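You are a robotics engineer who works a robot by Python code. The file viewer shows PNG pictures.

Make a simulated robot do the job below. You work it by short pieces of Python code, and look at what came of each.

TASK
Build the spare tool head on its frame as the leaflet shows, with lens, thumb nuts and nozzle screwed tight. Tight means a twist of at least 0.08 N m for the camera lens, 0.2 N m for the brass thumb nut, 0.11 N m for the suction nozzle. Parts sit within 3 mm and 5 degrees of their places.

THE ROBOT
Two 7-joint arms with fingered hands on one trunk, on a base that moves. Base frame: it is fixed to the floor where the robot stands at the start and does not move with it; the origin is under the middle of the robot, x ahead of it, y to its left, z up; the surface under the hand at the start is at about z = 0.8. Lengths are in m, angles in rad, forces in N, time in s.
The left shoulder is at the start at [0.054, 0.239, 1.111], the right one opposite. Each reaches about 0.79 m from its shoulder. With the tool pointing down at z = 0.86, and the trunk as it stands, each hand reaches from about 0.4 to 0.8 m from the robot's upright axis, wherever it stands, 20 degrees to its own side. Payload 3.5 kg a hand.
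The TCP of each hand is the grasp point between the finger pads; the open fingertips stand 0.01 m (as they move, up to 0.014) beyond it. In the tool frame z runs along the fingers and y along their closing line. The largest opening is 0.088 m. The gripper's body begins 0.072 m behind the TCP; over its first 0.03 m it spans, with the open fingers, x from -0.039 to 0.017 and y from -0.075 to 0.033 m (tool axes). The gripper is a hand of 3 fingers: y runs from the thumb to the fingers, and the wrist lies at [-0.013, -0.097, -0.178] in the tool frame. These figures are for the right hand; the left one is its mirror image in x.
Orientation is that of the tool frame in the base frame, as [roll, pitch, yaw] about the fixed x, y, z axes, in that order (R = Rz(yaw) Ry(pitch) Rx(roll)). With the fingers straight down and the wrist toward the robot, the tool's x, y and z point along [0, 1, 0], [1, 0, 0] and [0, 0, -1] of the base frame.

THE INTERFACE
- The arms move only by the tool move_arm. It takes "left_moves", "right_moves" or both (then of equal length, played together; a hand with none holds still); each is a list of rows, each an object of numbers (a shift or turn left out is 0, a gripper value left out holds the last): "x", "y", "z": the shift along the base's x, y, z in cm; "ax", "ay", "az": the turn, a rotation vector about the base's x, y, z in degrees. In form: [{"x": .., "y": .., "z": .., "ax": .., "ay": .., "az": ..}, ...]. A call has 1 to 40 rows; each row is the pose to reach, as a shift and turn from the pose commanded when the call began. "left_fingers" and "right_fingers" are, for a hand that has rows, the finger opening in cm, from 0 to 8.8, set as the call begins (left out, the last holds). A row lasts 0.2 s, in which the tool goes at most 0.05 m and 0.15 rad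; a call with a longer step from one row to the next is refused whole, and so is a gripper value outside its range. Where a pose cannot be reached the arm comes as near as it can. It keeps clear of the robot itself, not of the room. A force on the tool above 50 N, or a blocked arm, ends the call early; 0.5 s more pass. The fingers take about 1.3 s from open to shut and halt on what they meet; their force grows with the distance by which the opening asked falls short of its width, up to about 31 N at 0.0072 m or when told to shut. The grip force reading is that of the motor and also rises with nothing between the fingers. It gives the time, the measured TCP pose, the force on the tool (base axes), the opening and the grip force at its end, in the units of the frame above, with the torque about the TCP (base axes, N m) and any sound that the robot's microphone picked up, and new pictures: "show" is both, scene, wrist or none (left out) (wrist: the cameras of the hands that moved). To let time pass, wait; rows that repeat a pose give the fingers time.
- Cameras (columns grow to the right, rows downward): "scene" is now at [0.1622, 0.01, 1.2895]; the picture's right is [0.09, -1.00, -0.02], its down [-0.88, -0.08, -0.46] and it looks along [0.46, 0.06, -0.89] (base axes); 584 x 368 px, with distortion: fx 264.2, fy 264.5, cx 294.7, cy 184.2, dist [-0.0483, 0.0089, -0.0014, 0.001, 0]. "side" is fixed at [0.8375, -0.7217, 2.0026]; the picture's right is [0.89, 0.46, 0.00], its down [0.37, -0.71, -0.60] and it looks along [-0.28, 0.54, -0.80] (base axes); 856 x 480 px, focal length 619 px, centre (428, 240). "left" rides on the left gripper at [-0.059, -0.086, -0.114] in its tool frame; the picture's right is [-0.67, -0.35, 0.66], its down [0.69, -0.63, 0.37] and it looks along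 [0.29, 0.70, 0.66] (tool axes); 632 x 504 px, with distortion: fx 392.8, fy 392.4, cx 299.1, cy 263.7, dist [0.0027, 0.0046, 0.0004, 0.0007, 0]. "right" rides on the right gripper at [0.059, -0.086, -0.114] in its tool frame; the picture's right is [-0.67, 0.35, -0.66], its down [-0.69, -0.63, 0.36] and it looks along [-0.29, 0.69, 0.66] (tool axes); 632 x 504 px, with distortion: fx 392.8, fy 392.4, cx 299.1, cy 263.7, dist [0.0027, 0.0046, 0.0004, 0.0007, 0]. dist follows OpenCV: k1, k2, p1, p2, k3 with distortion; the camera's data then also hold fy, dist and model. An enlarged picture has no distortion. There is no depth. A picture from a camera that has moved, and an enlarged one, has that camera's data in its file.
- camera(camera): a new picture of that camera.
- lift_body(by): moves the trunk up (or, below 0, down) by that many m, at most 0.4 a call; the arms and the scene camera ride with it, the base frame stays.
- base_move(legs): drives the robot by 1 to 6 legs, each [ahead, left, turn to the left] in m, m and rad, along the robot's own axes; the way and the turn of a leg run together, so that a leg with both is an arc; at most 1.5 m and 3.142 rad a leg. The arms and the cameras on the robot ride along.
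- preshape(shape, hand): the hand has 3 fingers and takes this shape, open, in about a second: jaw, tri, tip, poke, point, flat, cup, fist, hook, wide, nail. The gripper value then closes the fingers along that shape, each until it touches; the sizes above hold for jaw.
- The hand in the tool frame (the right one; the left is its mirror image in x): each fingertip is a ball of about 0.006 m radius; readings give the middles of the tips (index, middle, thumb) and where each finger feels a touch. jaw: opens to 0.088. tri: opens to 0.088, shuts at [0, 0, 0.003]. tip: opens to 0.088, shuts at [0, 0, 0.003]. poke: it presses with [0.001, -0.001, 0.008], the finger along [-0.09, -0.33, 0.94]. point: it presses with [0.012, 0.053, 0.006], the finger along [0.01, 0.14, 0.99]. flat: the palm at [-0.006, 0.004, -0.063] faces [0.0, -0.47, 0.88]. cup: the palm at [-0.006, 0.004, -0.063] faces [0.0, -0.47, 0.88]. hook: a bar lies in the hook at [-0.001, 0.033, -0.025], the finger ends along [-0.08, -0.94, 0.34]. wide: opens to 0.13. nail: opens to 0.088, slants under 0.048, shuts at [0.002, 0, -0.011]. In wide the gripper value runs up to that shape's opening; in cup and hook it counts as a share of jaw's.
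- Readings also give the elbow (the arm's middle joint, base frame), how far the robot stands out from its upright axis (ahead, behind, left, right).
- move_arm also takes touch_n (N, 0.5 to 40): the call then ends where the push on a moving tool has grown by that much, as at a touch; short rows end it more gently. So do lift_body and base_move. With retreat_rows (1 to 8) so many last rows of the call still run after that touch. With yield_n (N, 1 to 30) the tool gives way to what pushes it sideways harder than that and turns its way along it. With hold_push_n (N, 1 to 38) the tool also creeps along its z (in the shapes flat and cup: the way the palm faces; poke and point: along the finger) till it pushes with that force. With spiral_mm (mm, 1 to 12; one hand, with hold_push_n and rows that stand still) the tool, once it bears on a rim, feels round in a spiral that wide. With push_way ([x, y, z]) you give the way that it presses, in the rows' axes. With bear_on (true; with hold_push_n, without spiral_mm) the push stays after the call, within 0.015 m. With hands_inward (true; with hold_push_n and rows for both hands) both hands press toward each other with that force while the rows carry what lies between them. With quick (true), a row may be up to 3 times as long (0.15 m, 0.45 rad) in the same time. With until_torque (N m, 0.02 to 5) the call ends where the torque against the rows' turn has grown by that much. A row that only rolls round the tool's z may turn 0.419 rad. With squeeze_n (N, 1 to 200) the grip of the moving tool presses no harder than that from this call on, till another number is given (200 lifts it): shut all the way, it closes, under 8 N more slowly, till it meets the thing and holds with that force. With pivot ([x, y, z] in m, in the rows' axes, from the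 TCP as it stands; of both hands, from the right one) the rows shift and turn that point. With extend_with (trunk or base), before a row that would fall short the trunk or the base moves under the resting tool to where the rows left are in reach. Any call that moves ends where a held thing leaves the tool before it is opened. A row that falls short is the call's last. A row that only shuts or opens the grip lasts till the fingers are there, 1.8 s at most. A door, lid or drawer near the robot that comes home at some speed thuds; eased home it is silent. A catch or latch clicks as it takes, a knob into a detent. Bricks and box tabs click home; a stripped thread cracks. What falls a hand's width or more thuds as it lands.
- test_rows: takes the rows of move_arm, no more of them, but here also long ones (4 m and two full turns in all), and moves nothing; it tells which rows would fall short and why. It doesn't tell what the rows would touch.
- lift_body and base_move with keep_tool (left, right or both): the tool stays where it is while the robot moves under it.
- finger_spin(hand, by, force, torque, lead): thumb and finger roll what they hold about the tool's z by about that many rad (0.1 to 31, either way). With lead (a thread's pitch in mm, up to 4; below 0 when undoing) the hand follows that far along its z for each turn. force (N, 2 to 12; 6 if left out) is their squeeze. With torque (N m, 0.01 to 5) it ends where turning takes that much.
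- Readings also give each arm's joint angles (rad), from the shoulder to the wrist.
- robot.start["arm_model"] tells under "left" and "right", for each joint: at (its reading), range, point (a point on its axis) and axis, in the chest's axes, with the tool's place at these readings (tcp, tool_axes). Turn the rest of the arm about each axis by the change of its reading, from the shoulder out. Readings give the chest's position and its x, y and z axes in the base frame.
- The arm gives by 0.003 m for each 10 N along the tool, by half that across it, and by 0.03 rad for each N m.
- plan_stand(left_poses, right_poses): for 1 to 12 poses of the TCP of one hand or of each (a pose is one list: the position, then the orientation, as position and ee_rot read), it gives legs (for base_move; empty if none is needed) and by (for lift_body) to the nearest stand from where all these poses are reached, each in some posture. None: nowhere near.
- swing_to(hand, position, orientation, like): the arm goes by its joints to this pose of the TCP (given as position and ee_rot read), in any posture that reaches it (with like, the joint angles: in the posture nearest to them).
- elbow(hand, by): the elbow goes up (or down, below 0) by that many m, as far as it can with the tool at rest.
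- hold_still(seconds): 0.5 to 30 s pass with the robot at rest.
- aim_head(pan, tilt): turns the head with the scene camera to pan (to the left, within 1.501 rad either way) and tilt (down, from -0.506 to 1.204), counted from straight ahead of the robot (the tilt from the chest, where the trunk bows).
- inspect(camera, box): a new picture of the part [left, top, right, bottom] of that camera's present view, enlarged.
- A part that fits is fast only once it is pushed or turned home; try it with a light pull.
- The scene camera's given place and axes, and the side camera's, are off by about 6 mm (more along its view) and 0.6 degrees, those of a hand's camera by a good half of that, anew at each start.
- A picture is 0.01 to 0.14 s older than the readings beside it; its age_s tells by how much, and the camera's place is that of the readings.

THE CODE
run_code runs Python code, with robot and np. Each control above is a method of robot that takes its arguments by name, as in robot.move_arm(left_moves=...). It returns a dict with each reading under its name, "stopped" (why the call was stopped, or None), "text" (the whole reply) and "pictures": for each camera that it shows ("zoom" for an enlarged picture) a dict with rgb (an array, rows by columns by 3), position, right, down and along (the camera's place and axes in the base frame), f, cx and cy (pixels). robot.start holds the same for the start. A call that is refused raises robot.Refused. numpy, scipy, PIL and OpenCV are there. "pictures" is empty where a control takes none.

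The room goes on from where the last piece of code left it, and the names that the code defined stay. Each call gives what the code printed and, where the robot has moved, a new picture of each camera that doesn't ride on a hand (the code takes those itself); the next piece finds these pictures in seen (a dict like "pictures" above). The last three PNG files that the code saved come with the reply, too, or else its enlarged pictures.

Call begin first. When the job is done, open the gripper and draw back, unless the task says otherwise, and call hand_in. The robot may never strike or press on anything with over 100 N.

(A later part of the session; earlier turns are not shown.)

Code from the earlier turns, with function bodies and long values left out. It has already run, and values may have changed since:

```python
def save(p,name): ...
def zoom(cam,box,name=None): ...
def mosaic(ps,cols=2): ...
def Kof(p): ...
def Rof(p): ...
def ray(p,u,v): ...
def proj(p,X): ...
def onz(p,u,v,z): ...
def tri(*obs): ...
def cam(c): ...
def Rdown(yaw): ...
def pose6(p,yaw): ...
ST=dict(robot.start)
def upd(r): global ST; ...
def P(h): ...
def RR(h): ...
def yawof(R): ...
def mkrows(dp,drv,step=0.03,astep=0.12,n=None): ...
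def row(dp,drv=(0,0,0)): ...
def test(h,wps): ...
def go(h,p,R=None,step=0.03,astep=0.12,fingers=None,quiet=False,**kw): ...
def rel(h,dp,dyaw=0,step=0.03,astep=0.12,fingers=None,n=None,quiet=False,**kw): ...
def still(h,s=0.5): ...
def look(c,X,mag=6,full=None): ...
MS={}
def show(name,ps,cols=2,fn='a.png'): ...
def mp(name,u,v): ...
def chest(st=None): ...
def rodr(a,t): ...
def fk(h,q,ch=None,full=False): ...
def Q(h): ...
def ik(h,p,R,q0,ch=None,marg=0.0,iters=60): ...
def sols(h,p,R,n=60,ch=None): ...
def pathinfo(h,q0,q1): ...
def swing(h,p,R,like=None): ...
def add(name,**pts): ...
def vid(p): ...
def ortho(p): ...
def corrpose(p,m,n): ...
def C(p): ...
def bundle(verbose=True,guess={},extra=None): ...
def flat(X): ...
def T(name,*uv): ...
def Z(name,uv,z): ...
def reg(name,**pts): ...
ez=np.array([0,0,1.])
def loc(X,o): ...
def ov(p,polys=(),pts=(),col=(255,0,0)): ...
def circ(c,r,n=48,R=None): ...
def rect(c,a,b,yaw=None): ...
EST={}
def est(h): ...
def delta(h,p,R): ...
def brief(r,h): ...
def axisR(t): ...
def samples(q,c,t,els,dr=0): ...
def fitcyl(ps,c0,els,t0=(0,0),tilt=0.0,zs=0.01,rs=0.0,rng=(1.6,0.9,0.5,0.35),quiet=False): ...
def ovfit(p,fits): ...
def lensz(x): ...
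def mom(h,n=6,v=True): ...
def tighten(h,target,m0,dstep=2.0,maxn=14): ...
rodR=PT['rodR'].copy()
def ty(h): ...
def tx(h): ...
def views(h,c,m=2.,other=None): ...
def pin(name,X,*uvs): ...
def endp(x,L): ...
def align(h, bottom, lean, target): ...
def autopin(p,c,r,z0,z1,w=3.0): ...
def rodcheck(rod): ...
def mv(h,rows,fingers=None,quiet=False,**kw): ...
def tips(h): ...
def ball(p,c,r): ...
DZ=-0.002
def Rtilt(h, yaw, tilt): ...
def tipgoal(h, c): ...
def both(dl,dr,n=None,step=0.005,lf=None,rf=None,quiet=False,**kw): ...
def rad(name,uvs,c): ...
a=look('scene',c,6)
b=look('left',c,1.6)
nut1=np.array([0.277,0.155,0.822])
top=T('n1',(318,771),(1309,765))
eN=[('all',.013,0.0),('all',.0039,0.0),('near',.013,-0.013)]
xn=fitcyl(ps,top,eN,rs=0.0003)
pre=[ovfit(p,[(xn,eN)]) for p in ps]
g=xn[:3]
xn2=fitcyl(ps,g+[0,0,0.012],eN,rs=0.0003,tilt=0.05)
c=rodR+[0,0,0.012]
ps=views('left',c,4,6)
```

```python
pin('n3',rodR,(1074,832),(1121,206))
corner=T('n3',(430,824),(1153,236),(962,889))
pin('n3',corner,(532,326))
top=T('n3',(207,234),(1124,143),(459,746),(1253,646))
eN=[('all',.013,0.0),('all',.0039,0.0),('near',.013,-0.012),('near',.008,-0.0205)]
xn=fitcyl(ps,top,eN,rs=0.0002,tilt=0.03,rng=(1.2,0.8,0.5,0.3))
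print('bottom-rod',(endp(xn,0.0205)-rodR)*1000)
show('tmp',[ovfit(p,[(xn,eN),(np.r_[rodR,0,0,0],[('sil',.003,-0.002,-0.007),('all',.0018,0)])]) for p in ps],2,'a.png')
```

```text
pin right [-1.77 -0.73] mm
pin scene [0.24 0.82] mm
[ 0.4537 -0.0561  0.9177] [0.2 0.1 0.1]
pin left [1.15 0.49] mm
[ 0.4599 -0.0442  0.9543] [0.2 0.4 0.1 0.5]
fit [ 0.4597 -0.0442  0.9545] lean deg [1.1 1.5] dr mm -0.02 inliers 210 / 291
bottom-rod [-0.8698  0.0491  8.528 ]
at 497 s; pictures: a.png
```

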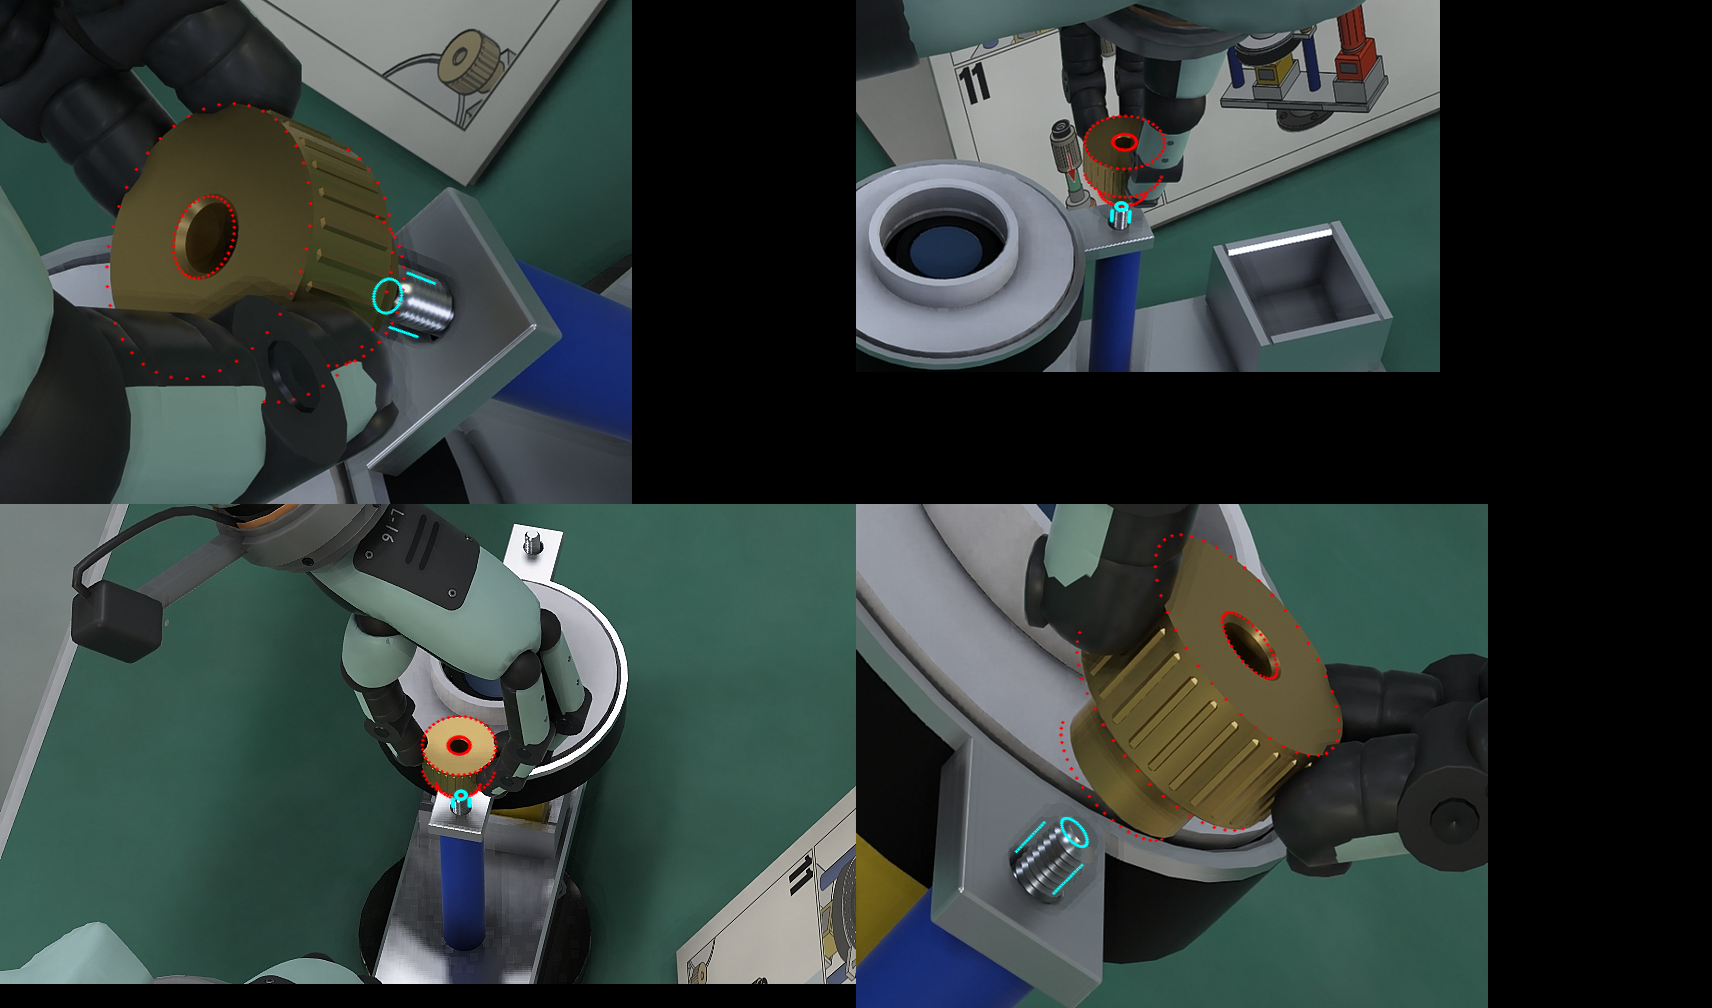

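```python
eN=[('all',.013,0.0),('all',.0039,0.0),('near',.013,-0.012),('near',.0072,-0.021)]
xn=fitcyl(ps,xn[:3],eN,rs=0.0002,tilt=0.03,rng=(0.8,0.5,0.3))
b=endp(xn,0.021); print('bottom-rod',(b-rodR)*1000)
align('left',b,xn[3:5]*0.6,rodR+[0,0,0.003])
r=rel('left',[0,0,-0.009],step=0.001,touch_n=2.5)
r=rel('left',[0,0,0],n=4,hold_push_n=3)
a=look('right',c,6)
pv=rodR-est('left')[0]; pv[2]=0; print('pivot',pv)
show('n4',[a,look('left',c,4)],2,'a.png')
```

```text
fit [ 0.4598 -0.0442  0.9546] lean deg [-0.1  1.3] dr mm 0.05 inliers 228 / 309
bottom-rod [-0.3574  0.1193  8.0764]
[left] t=498.0 p=[ 0.4602 -0.0463  0.9433] yaw=14.7 zdir=[-0.0051  0.0131] F=[0.1, 0.2, 0.1] M=[0.0, 0.02, -0.01] w=0.0188 g=10.1 stop=None
   > left_touch: [[-0.0063, 0.0099, 0.0024], [0.0073, 0.0113, 0.0028], [-0.0003, -0.0131, 0.0022]]
[left] t=499.9 p=[ 0.4603 -0.0455  0.9376] yaw=14.8 zdir=[-0.0025  0.0118] F=[0.9, -1.8, -0.7] M=[0.01, -0.05, 0.0] w=0.0194 g=10.1 stop=stopped in row 7 (left hand): the force on the tool changed by as much as was asked; the commanded pose now lies on the row's line, as far along as the tool got
   > left_touch: [[-0.0051, 0.0116, 0.0028], [0.0072, 0.0117, 0.0028], [-0.0005, -0.013, 0.0024]]
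[left] t=501.0 p=[ 0.4601 -0.0452  0.9372] yaw=14.8 zdir=[-0.0025  0.0118] F=[2.1, -2.3, 2.9] M=[0.04, 0.0, -0.04] w=0.0192 g=9.9 stop=None
   > left_mean force: [1.86, -0.98, 1.54]
   > left_touch: [[-0.0062, 0.0111, 0.0031], [0.0057, 0.0118, 0.0028], [0.0007, -0.0128, 0.0022]]
pivot [-0.0001  0.0007  0.    ]
at 501 s; pictures: scene, side, a.png
```

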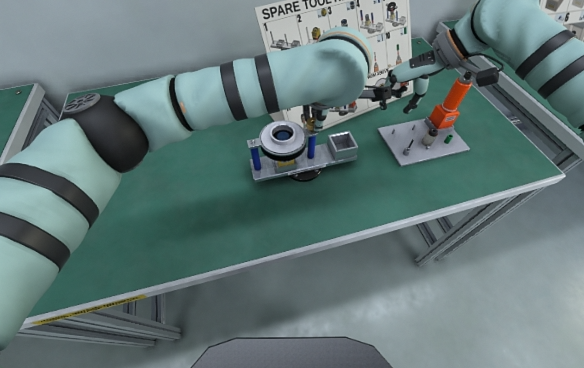

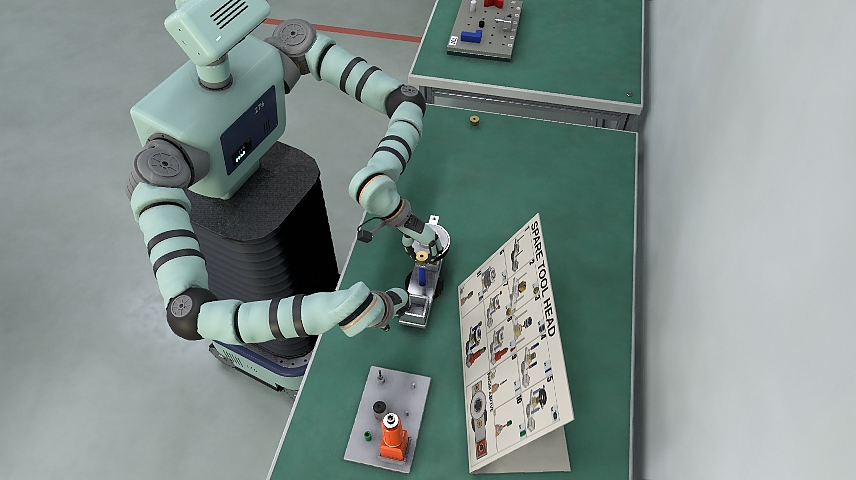

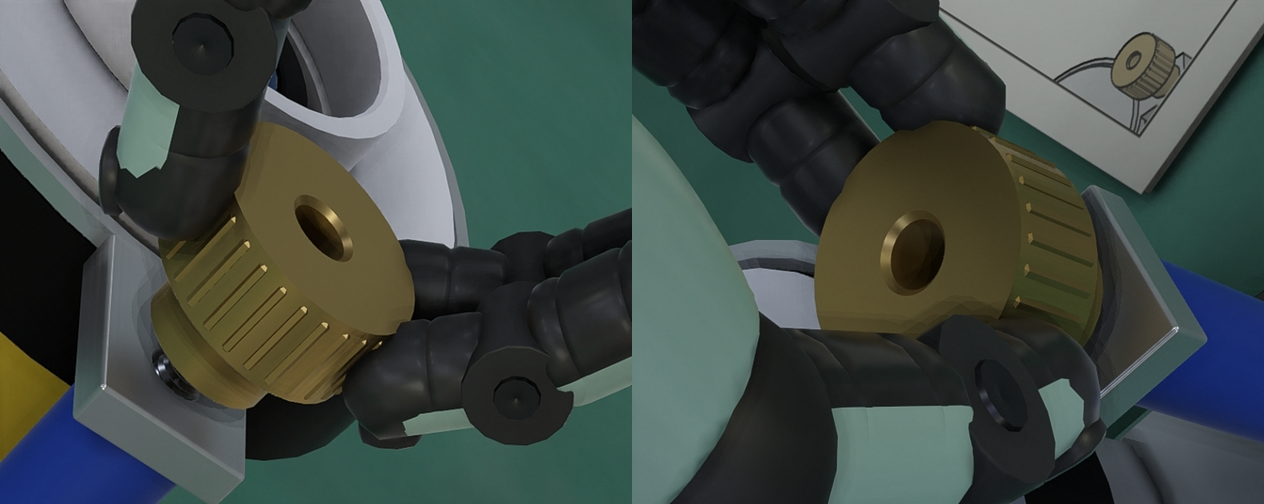

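```python
rel('left',[0.0005,-0.0003,0],quiet=True)
go('right',[0.49,-0.235,0.95],78,quiet=True)
r=rel('left',[0,0,0],-100,astep=0.08,hold_push_n=3,until_torque=0.12)
mom('left',2)
rel('left',[0,0,0],n=2,fingers=3.8,quiet=True)
go('left',[rodR[0],rodR[1],0.9375],10,quiet=True)
def nutfit(h,rod,x0):
    ps=views(h,rod+[0,0,0.008],4,6)
    x=fitcyl(ps[1:3]+ps[:1]+ps[3:],np.array(x0[:3]),eN,rs=0.0001,tilt=0.03,rng=(2,1.2,0.8,0.5,0.3)); print('top-rod',(x[:3]-rod)*1000)
    return x,ps
xn,ps=nutfit('left',rodR,rodR+[0,0,0.017])
upd(robot.preshape(shape='tip',hand='left'))
rel('left',[0,0,0],n=2,fingers=3.4,quiet=True)
r=upd(robot.finger_spin(hand='left',by=6.3,force=5,torque=0.08,lead=1.0)); brief(r,'left'); EST.pop('left',None)
xn,ps2=nutfit('left',rodR,xn-[0,0,0.001,0,0,0])
show('n4',[ps[3],ps[0],ps2[3],ps2[0]],2,'a.png')
```

```text
[left] t=507.1 p=[ 0.461  -0.0457  0.9367] yaw=-85.0 zdir=[ 0.0142 -0.0014] F=[-4.6, 1.1, 1.2] M=[0.03, 0.01, 0.0] w=0.0189 g=9.4 stop=None
   > left_touch: [[-0.0061, 0.0094, 0.003], [0.0067, 0.0099, 0.0018], [-0.0008, -0.0129, 0.0028]]
  yaw -85.1 mean M [-0.015  0.015  0.035] F [-4.1  1.2  1.5]
fit [ 0.4601 -0.0448  0.9419] lean deg [-0.3 -0.4] dr mm -0.06 inliers 224 / 287
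top-rod [-0.0929 -0.0257 16.4364]
[left] t=542.8 p=[ 0.4606 -0.0449  0.9352] yaw=10.2 zdir=[-0.0011  0.0028] F=[-0.1, -1.0, 0.3] M=[0.0, -0.01, -0.02] w=0.0302 g=0.2 stop=None
   > left_mean force: [-0.26, 0.19, 0.2]
   > fingers rolled: 6.283
   > strokes: 12
fit [ 0.46   -0.0448  0.9406] lean deg [-0.7 -0.8] dr mm -0.07 inliers 203 / 241
top-rod [-0.132  -0.0588 15.1316]
at 543 s; pictures: scene, side, a.png
```

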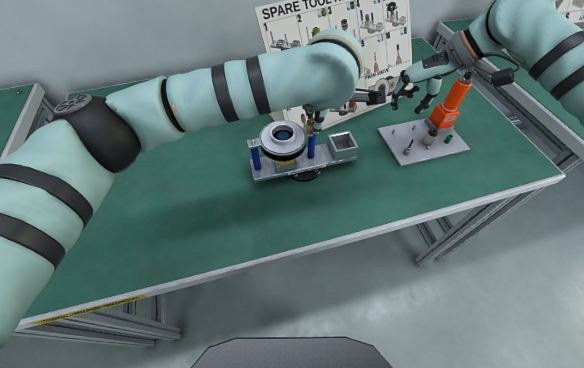

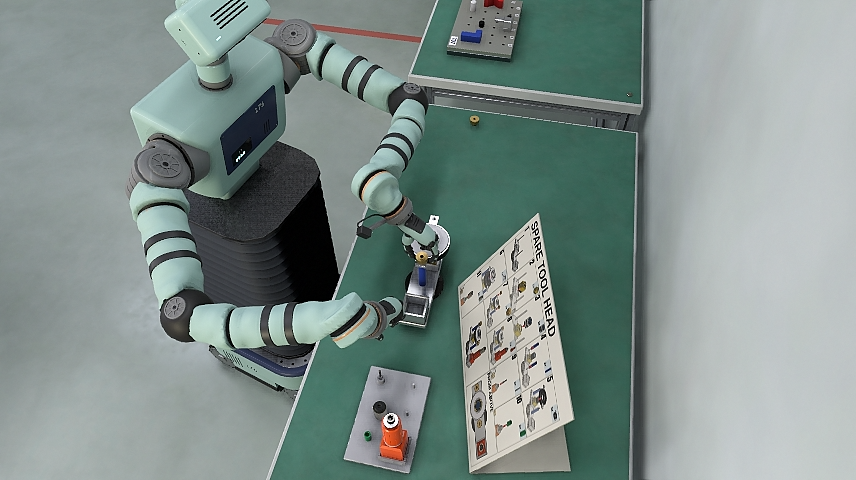

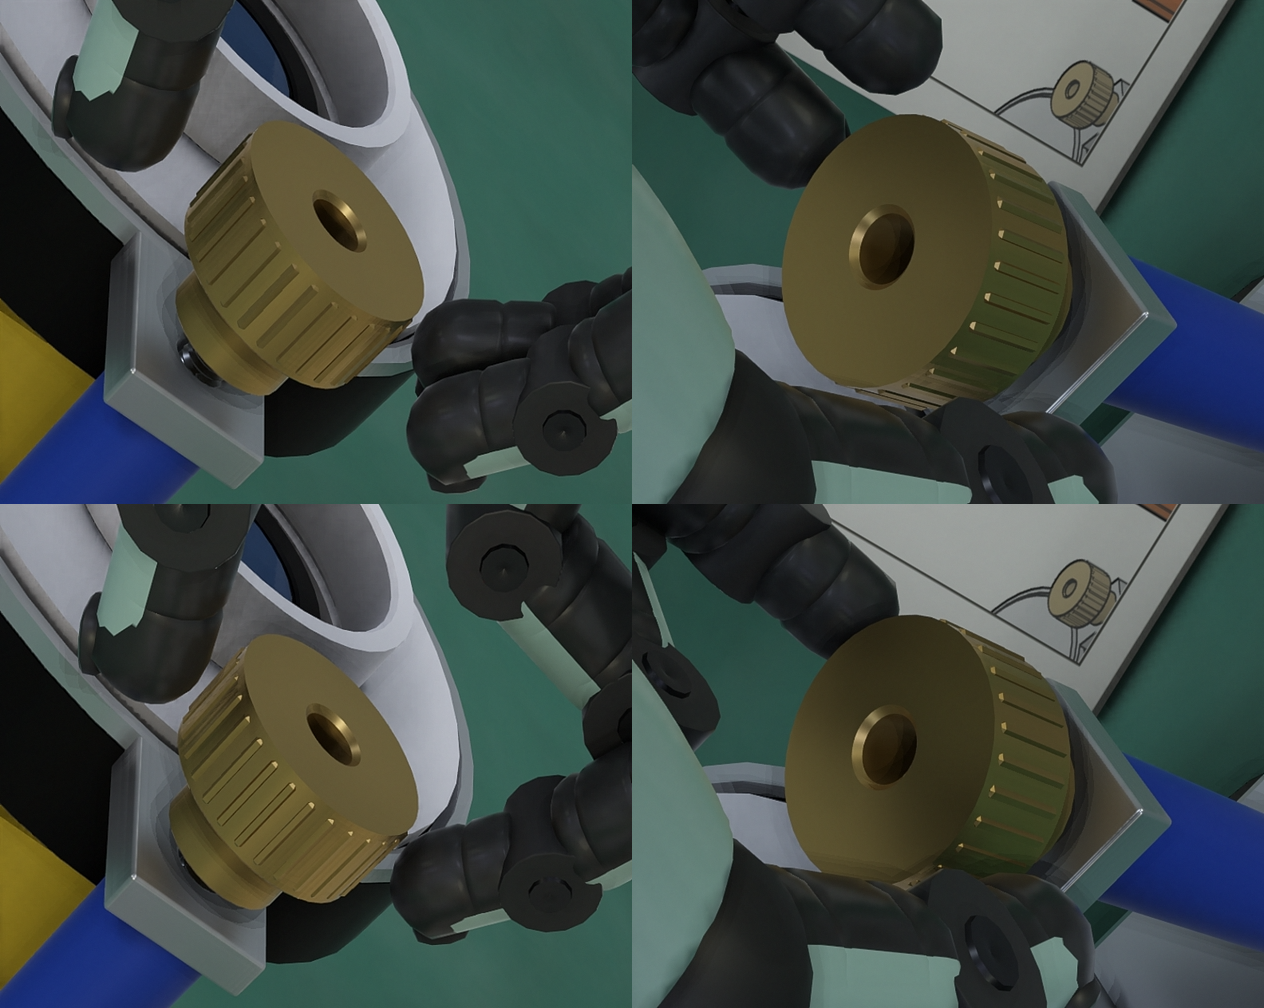

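```python
r=upd(robot.finger_spin(hand='left',by=15,force=6,torque=0.08,lead=1.0)); brief(r,'left'); EST.pop('left',None)
xn,ps2=nutfit('left',rodR,xn-[0,0,0.0015,0,0,0])
show('n4',[ps2[3],ps2[0]],2,'a.png')
```

```text
[left] t=605.4 p=[ 0.4607 -0.0443  0.9314] yaw=9.5 zdir=[0.0006 0.0001] F=[0.3, -0.3, 0.9] M=[0.0, 0.0, 0.02] w=0.0427 g=0.1 stop=the twist at the wrist rose to the torque asked for
   > fingers rolled: 14.888
   > strokes: 25
   > stopped: the twist at the wrist rose to the torque asked for
fit [ 0.4599 -0.0442  0.9361] lean deg [-0.9  1.6] dr mm 0.05 inliers 169 / 253
top-rod [-0.2856  0.5669 10.5716]
at 605 s; pictures: scene, side, a.png
```

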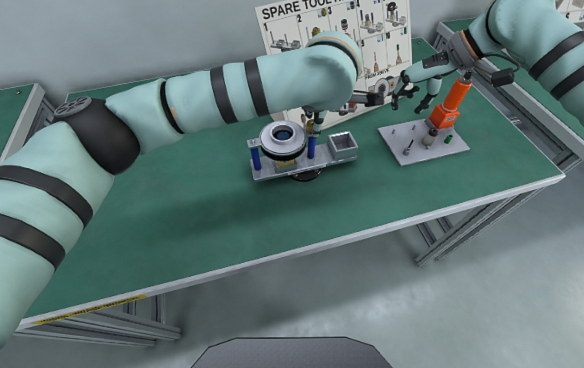

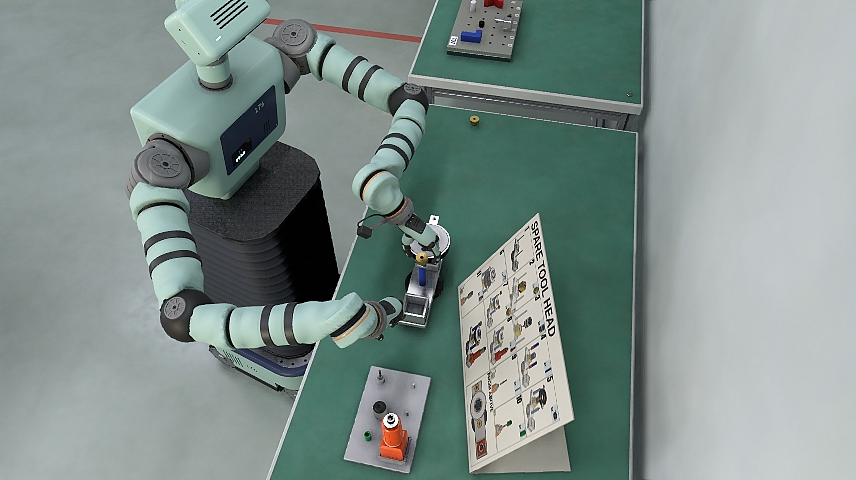

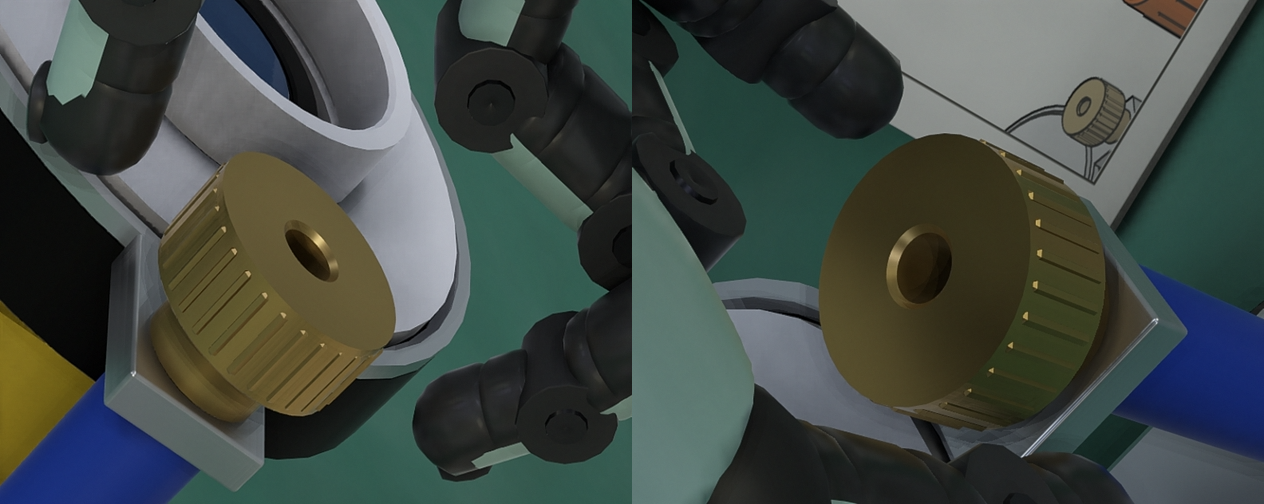

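```python
upd(robot.preshape(shape='tri',hand='left'))
go('left',[rodR[0],rodR[1],0.9325],20,fingers=3.8,step=0.004,quiet=True)
m0=mom('left',6)
rel('left',[0,0,0],n=3,fingers=0,squeeze_n=8,quiet=True)
def centre(h,n=2,k=0.0002):
    for i in range(n):
        r=upd(robot.hold_still(seconds=1.0)); F=np.array(r[h+'_mean force']); print('  F',F)
        if np.hypot(*F[:2])<0.8: break
        rel(h,[F[0]*k,F[1]*k,0],quiet=True)
rel('left',[0,0,0],n=5,fingers=0,squeeze_n=22); centre('left')
m=tighten('left',0.27,m0,dstep=3.0,maxn=14); print(ST['left_touch'],ST['left_grasp_force'])
```

```text
yaw 20.2 mean M [-0.002 -0.003 -0.007] F [ 0.1  0.1 -0. ]
[left] t=613.8 p=[ 0.4609 -0.0441  0.9349] yaw=20.1 zdir=[0.0029 0.0053] F=[0.5, 1.3, 0.2] M=[-0.04, -0.03, -0.02] w=0.0183 g=19.4 stop=None
   > left_mean force: [0.09, 0.65, -0.1]
   > left_touch: [[-0.0059, 0.0114, 0.0033], [0.0062, 0.0114, 0.0045], [0.0001, -0.0124, 0.0016]]
  F [-0.03  0.36  0.09]
  yaw 17.4 mean M [ 0.028 -0.02  -0.006] F [-1.3  3.1  0.1]
  yaw 14.5 mean M [ 0.02  -0.04   0.088] F [-1.2  3.3  2. ]
  yaw 11.4 mean M [ 0.04  -0.002  0.1  ] F [-0.5  1.1  2. ]
  yaw 8.5 mean M [ 0.034 -0.032  0.096] F [-0.4  3.   2.1]
  yaw 5.6 mean M [ 0.028 -0.028  0.112] F [1.4 2.7 2.5]
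  yaw 2.6 mean M [ 0.026 -0.01   0.108] F [2.1 4.1 2.4]
  yaw -0.3 mean M [0.016 0.006 0.118] F [-0.9  3.3  2.1]
  yaw -3.4 mean M [ 0.024 -0.002  0.124] F [-0.7  4.7  2.2]
  yaw -6.3 mean M [ 0.022 -0.024  0.134] F [1.3 3.5 1.7]
  yaw -9.3 mean M [ 0.016 -0.038  0.138] F [2.4 2.8 2. ]
  yaw -12.4 mean M [ 0.012 -0.048  0.156] F [2.3 3.  2.1]
  yaw -15.2 mean M [ 0.002 -0.014  0.16 ] F [2.7 2.9 0.1]
  yaw -18.4 mean M [ 0.018 -0.018  0.158] F [2.5 2.7 0. ]
  yaw -21.2 mean M [ 0.016 -0.038  0.136] F [2.  3.2 0.1]
[[-0.0054, 0.0123, 0.0027], [0.0057, 0.0105, 0.0045], [-0.0012, -0.0124, 0.0021]] 21.7
at 660 s; pictures: scene, side
```

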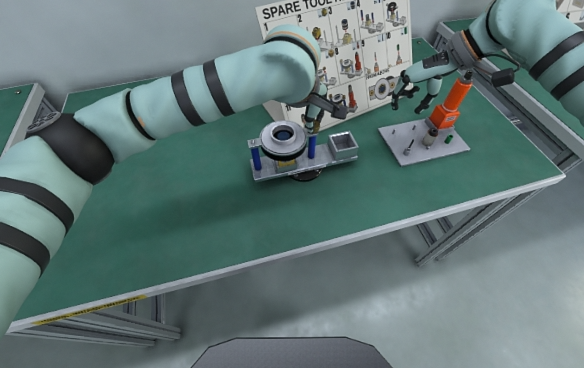

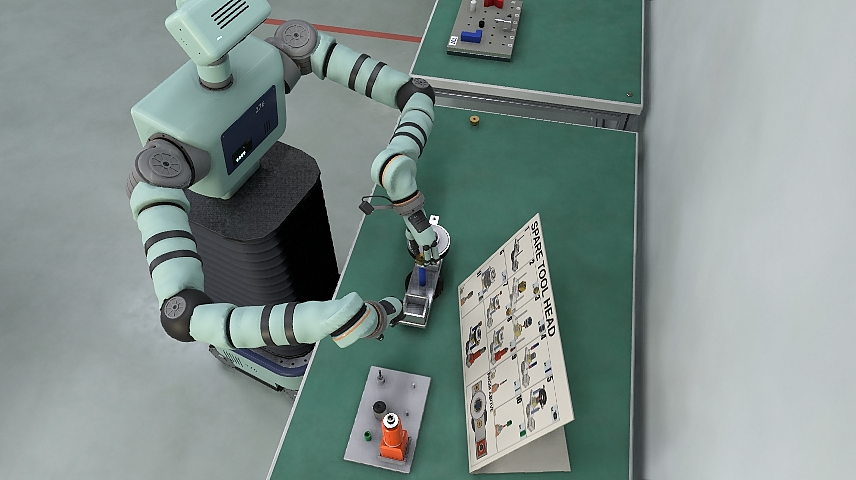

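```python
a=look('left',P('left'),4)
centre('left')
m=tighten('left',0.27,m0,dstep=6.0,maxn=10); print(ST['left_touch'],ST['left_grasp_force'])
show('n5',[a,look('left',P('left'),4)],2,'a.png')
```

```text
F [1.99 2.59 0.09]
  F [ 1.63  2.44 -0.19]
  yaw -27.2 mean M [ 0.01  -0.008  0.146] F [-1.2  0.2  0. ]
  yaw -33.0 mean M [-0.    -0.048  0.176] F [-0.7  0.2  1.5]
  yaw -39.5 mean M [-0.016 -0.014  0.162] F [-1.1  0.9  2. ]
  yaw -45.1 mean M [-0.012 -0.014  0.204] F [-0.5  0.1  1.8]
  yaw -51.0 mean M [-0.012 -0.066  0.204] F [ 2.5 -0.1  2.2]
  yaw -57.1 mean M [-0.026 -0.044  0.186] F [ 3.5 -0.1  2.7]
  yaw -63.2 mean M [ 0.012 -0.062  0.248] F [5.6 1.9 2.6]
  yaw -69.5 mean M [-0.128  0.012  0.074] F [12.5 -2.   1.2]
  yaw -75.5 mean M [-0.104  0.004  0.118] F [12.8 -0.6  1.4]
  yaw -81.4 mean M [-0.058 -0.074  0.124] F [16.8 -7.9  4. ]
[[-0.0068, 0.0103, 0.0039], [0.0062, 0.0063, 0.0027], [0.0074, 0.0012, 0.0012]] 21.8
at 697 s; pictures: scene, side, a.png
```

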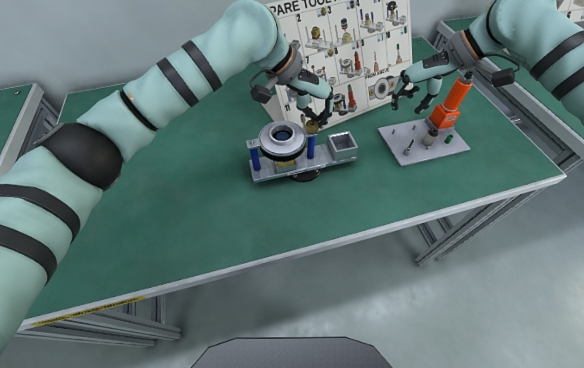

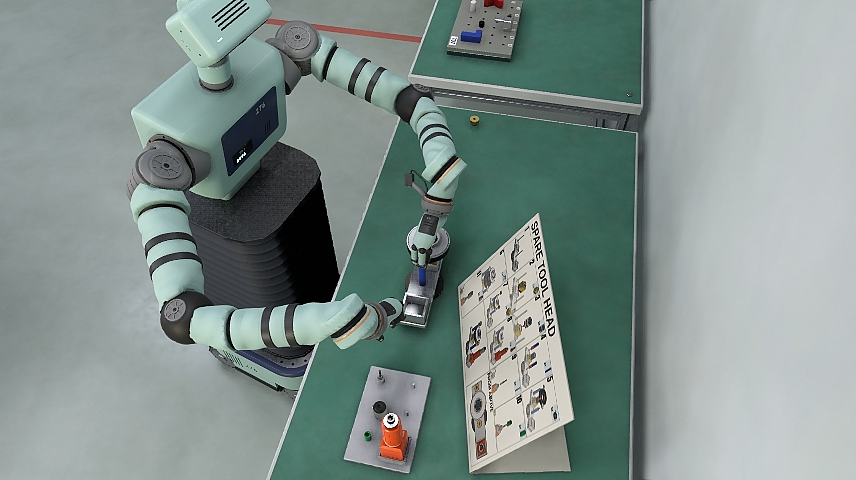

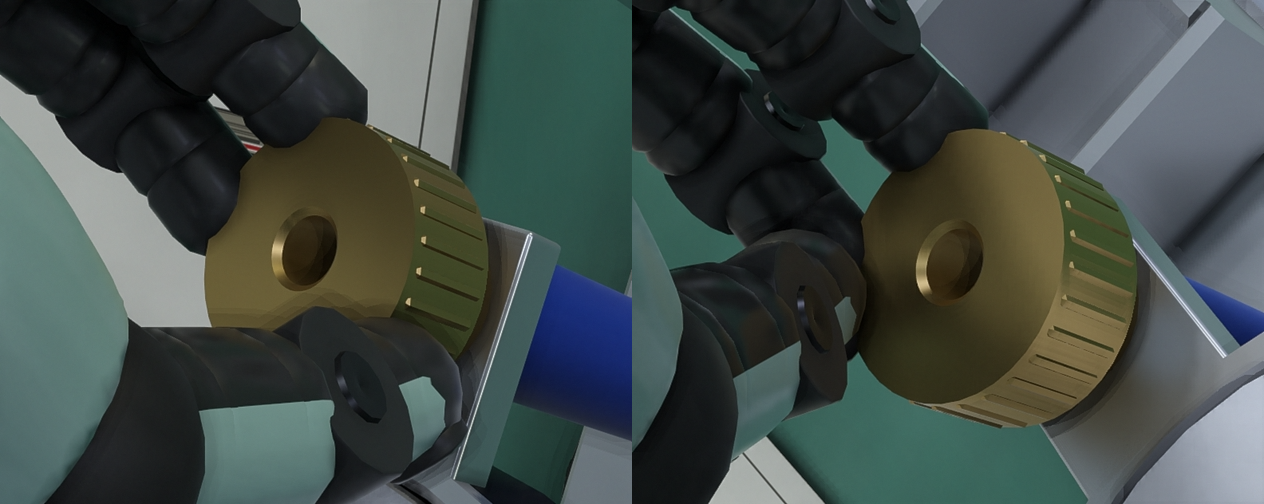

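```python
rel('left',[0,0,0],n=3,fingers=3.8); EST.pop('left',None)
go('left',[rodR[0],rodR[1],0.934],20,quiet=True)
xn,ps2=nutfit('left',rodR,xn)
tp=tips('left'); print(tp-rodR)
show('n4',[ovfit(ps2[3],[(xn,eN)]),ovfit(ps2[0],[(xn,eN)])],2,'a.png')
```

```text
[left] t=698.8 p=[ 0.463  -0.0451  0.9353] yaw=-81.4 zdir=[ 0.0008 -0.0055] F=[0.1, 0.1, -0.3] M=[0.0, 0.0, 0.03] w=0.0395 g=0.0 stop=None
   > left_mean force: [4.01, -2.52, 1.03]
fit [ 0.4604 -0.0452  0.9361] lean deg [3.2 1.3] dr mm -0.23 inliers 184 / 262
top-rod [ 0.2633 -0.4589 10.5725]
[[ 0.023   0.0025  0.0038]
 [ 0.0184  0.0171  0.0033]
 [-0.0277 -0.008   0.0049]]
at 703 s; pictures: scene, side, a.png
```

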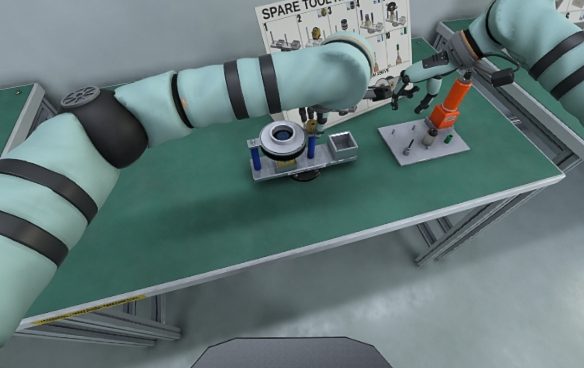

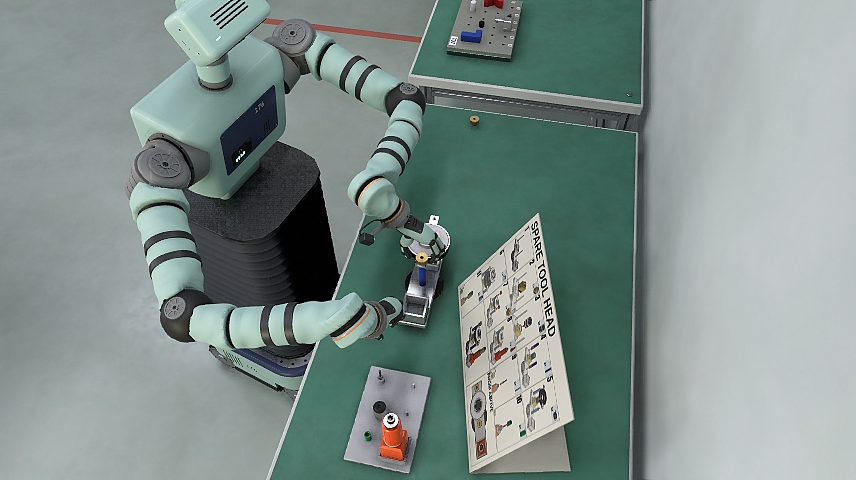

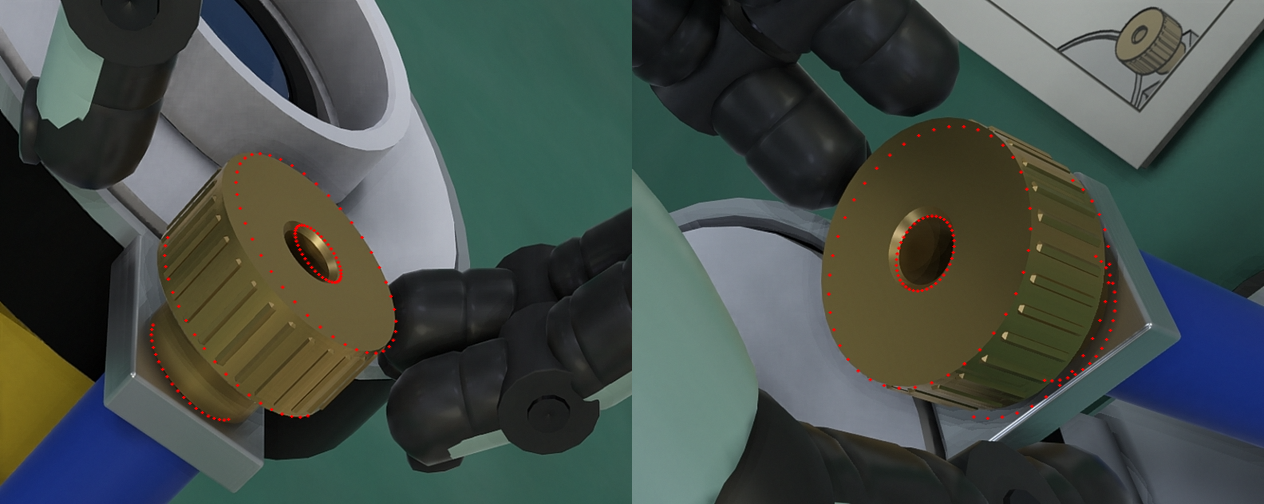

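```python
def tighten2(h,target,m0,dstep=4.0,maxn=14,fx=-1.5,k=0.00025):
    hist=[]
    corr=np.zeros(3)
    for i in range(maxn):
        r=rel(h,corr,-dstep,n=2,quiet=True)
        if 'heard' in r['text']: print([l for l in r['text'].split('\n') if 'heard' in l]); break
        M=[r[h+'_moment']];F=[]
        for j in range(3):
            r=upd(robot.hold_still(seconds=0.5)); M.append(r[h+'_moment']);F.append(r[h+'_mean force'])
        M=np.mean(M,0);F=np.mean(F,0); ex,ey=tx(h),ty(h)
        tp=np.array(ST[h+'_fingertips'])*1000
        print('yaw %.0f Mz %.3f Fx %.1f Fy %.1f Fz %.1f g %.0f tips x'%(yawof(RR(h)),M[2]-m0[2],F@ex,F@ey,F[2],ST[h+'_grasp_force']),tp[:,0].round(1),'y',tp[:,1].round(1))
        hist.append(M[2]-m0[2])
        if hist[-1]>target or np.hypot(*F[:2])>9: break
        corr=ex*(F@ex-fx)*k+ey*(F@ey)*k*0.6; corr[2]=0
    return hist
rel('left',0.0015*ty('left')-0.002*ez,quiet=True)
m0=mom('left',6)
rel('left',[0,0,0],n=3,fingers=0,squeeze_n=8,quiet=True)
rel('left',[0,0,0],n=5,fingers=0,squeeze_n=22); centre('left',3)
h=tighten2('left',0.27,m0)
show('n5',[look('left',P('left'),4),look('right',P('left'),6)],2,'a.png')
```

```text
yaw 19.8 mean M [0.008 0.008 0.005] F [-0.  0. -0.]
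[left] t=710.1 p=[ 0.4591 -0.0425  0.9303] yaw=19.8 zdir=[-0.0036 -0.0034] F=[0.1, 2.7, 0.8] M=[0.01, -0.03, 0.01] w=0.0185 g=21.9 stop=None
   > left_mean force: [0.46, 1.92, -0.03]
   > left_touch: [[-0.0068, 0.0129, 0.0033], [0.0059, 0.0101, 0.003], [-0.0009, -0.0123, 0.002]]
  F [-1.1   2.78  0.12]
  F [-1.17  2.3  -0.23]
  F [-1.82  1.79 -0.18]
yaw 16 Mz 0.055 Fx 0.7 Fy 1.0 Fz 0.7 g 22 tips x [-7.7  7.8 -0.5] y [ 15.8  12.3 -14.8]
yaw 12 Mz 0.122 Fx 2.0 Fy -1.0 Fz 0.1 g 22 tips x [-7.7  7.1 -0.8] y [ 15.8  10.7 -14.9]
yaw 8 Mz 0.048 Fx 9.3 Fy 9.5 Fz 1.0 g 22 tips x [-6.8  7.3  7.7] y [11.2  2.5  1.5]
at 722 s; pictures: scene, side, a.png
```

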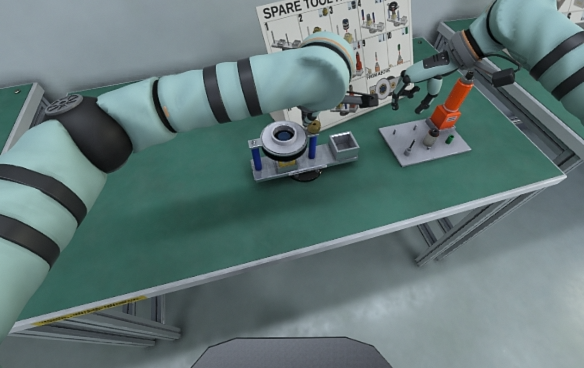

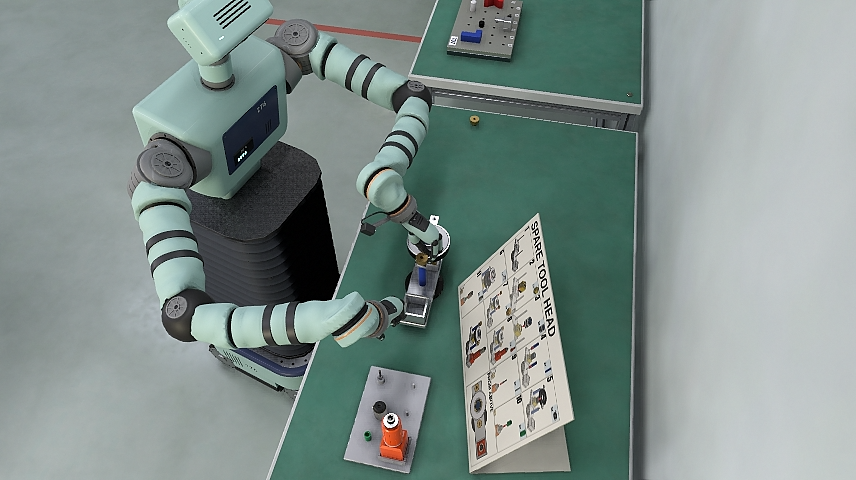

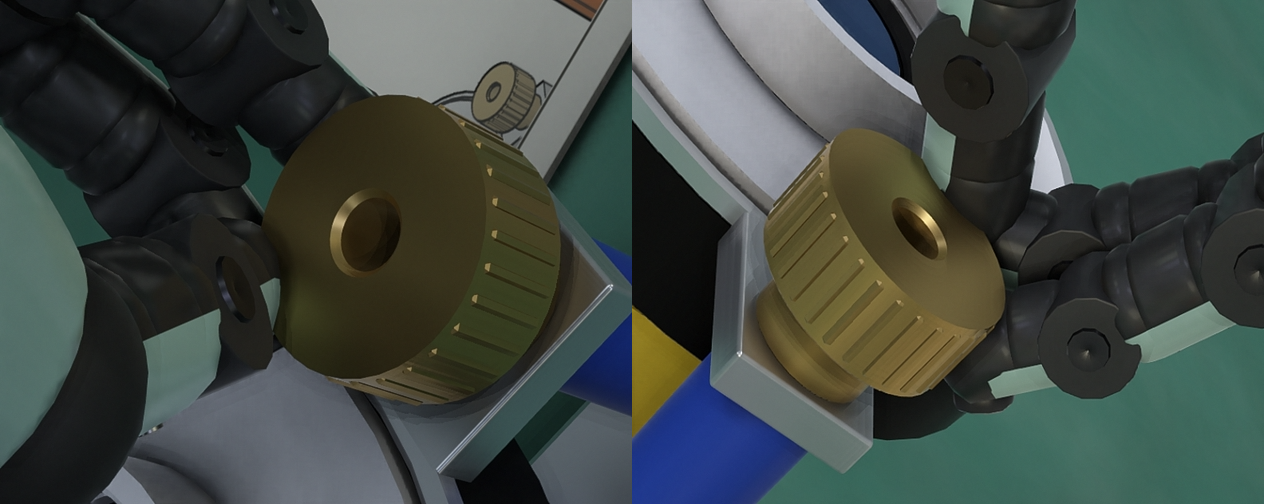

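```python
rel('left',[0,0,0],n=3,fingers=3.8,quiet=True); EST.pop('left',None)
upd(robot.preshape(shape='jaw',hand='left'))
go('left',[rodR[0],rodR[1],0.945],20,fingers=3.8,quiet=True)
for dz in(0.004,-0.004): rel('left',[0,0,dz],quiet=True)
g=rodR-0.002*tx('left')
go('left',[g[0],g[1],0.932],20,step=0.004,quiet=True)
m0=mom('left',6)
rel('left',[0,0,0],n=5,fingers=0,squeeze_n=8); print(ST['left_fingertips'])
show('n5',[look('left',P('left'),4),look('right',P('left'),6)],2,'a.png')
```

```text
yaw 20.0 mean M [-0.     0.005  0.002] F [0.1 0.1 0.1]
[left] t=732.7 p=[ 0.4612 -0.0463  0.9323] yaw=20.0 zdir=[-0.0008 -0.0024] F=[0.3, -0.2, -0.8] M=[-0.01, -0.04, 0.0] w=0.0196 g=5.6 stop=None
   > left_mean force: [0.31, -0.17, 0.18]
   > left_touch: [[-0.0027, 0.0119, 0.0034], [0.0072, 0.012, 0.0027], [0.001, -0.0125, 0.0022]]
[[-0.0053, 0.0149, 0.004], [0.0087, 0.0157, 0.0033], [0.0001, -0.0164, 0.0017]]
at 733 s; pictures: scene, side, a.png
```

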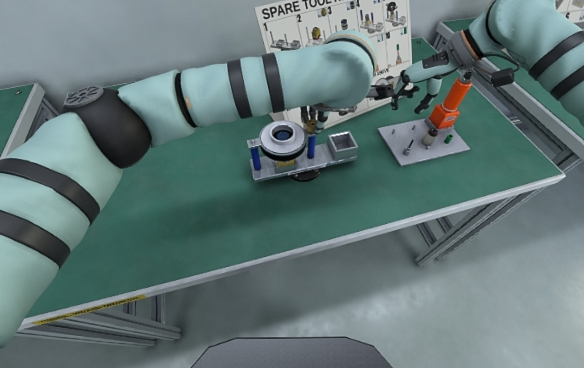

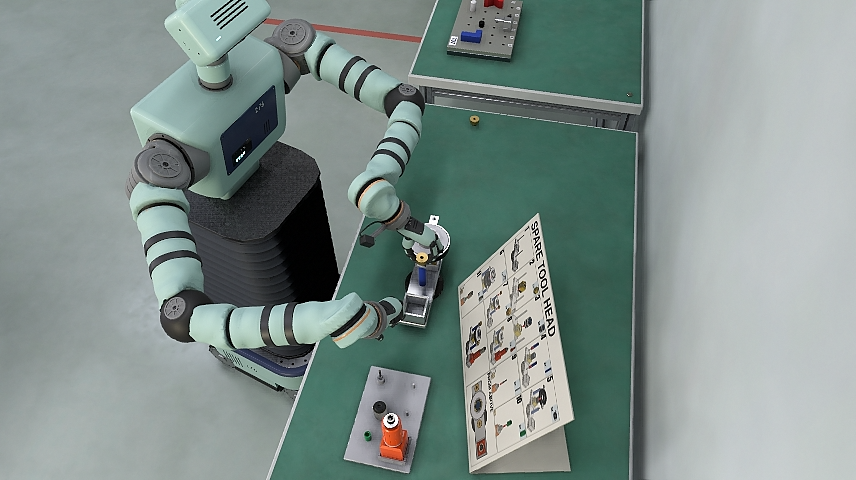

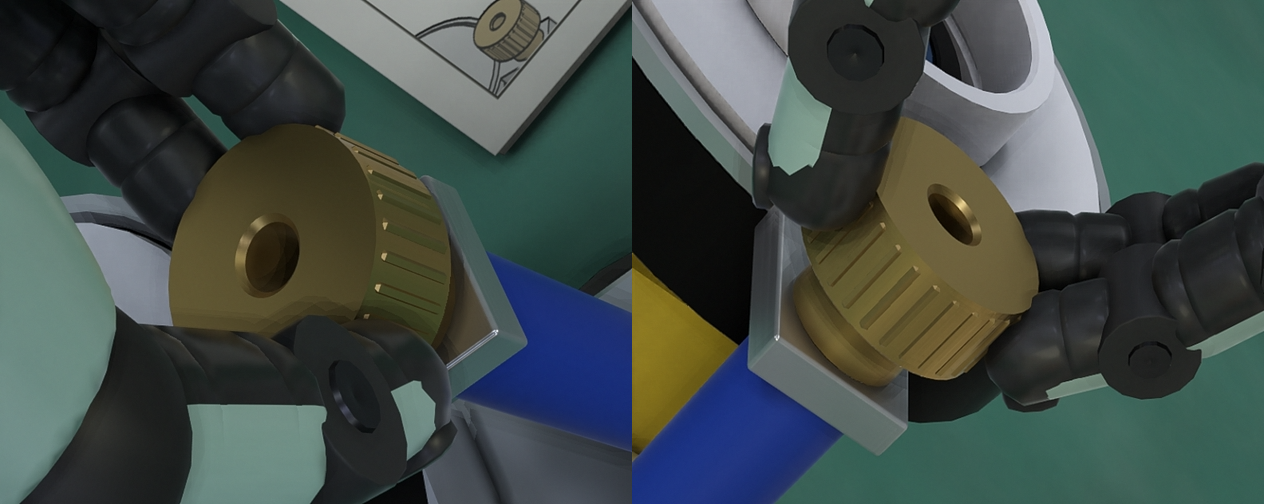

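```python
def tighten3(h,target,m0,off,dstep=4.0,maxn=14,nread=3):
    hist=[]
    for i in range(maxn):
        pv=off[0]*tx(h)+off[1]*ty(h)
        r=rel(h,[0,0,0],-dstep,n=2,quiet=True,pivot=[float(x) for x in pv])
        if 'heard' in r['text']: print([l for l in r['text'].split('\n') if 'heard' in l]); break
        M=[r[h+'_moment']];F=[]
        for j in range(nread):
            r=upd(robot.hold_still(seconds=0.5)); M.append(r[h+'_moment']);F.append(r[h+'_mean force'])
        M=np.mean(M,0);F=np.mean(F,0); ex,ey=tx(h),ty(h)
        mz=M[2]-m0[2]-np.cross(pv,F)[2]
        tp=np.array(ST[h+'_fingertips'])*1000
        print('yaw %.0f Mz %.3f Fx %.1f Fy %.1f Fz %.1f g %.0f tips x'%(yawof(RR(h)),mz,F@ex,F@ey,F[2],ST[h+'_grasp_force']),tp[:,0].round(1),'y',tp[:,1].round(1))
        hist.append(mz)
        if mz>target or np.hypot(*F[:2])>8: break
    return hist
rel('left',[0,0,0],n=8,fingers=0,squeeze_n=200)
h=tighten3('left',0.27,m0,(0.002,0))
show('n5',[look('left',P('left'),4),look('right',P('left'),6)],2,'a.png')
```

```text
[left] t=734.4 p=[ 0.4626 -0.0511  0.9312] yaw=19.7 zdir=[-0.0011 -0.0046] F=[5.3, -13.4, -0.4] M=[-0.01, -0.04, -0.16] w=0.0147 g=30.9 stop=None
   > left_mean force: [1.49, -5.36, -0.05]
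   > left_touch: [[-0.0031, 0.0101, 0.0023], [0.0084, 0.0138, 0.0033], [0.002, -0.0105, 0.0018]]
yaw 16 Mz -0.172 Fx -14.2 Fy 1.0 Fz 0.0 g 31 tips x [-4.6  9.2 -0.3] y [ 11.2  16.2 -14.6]
at 737 s; pictures: scene, side, a.png
```

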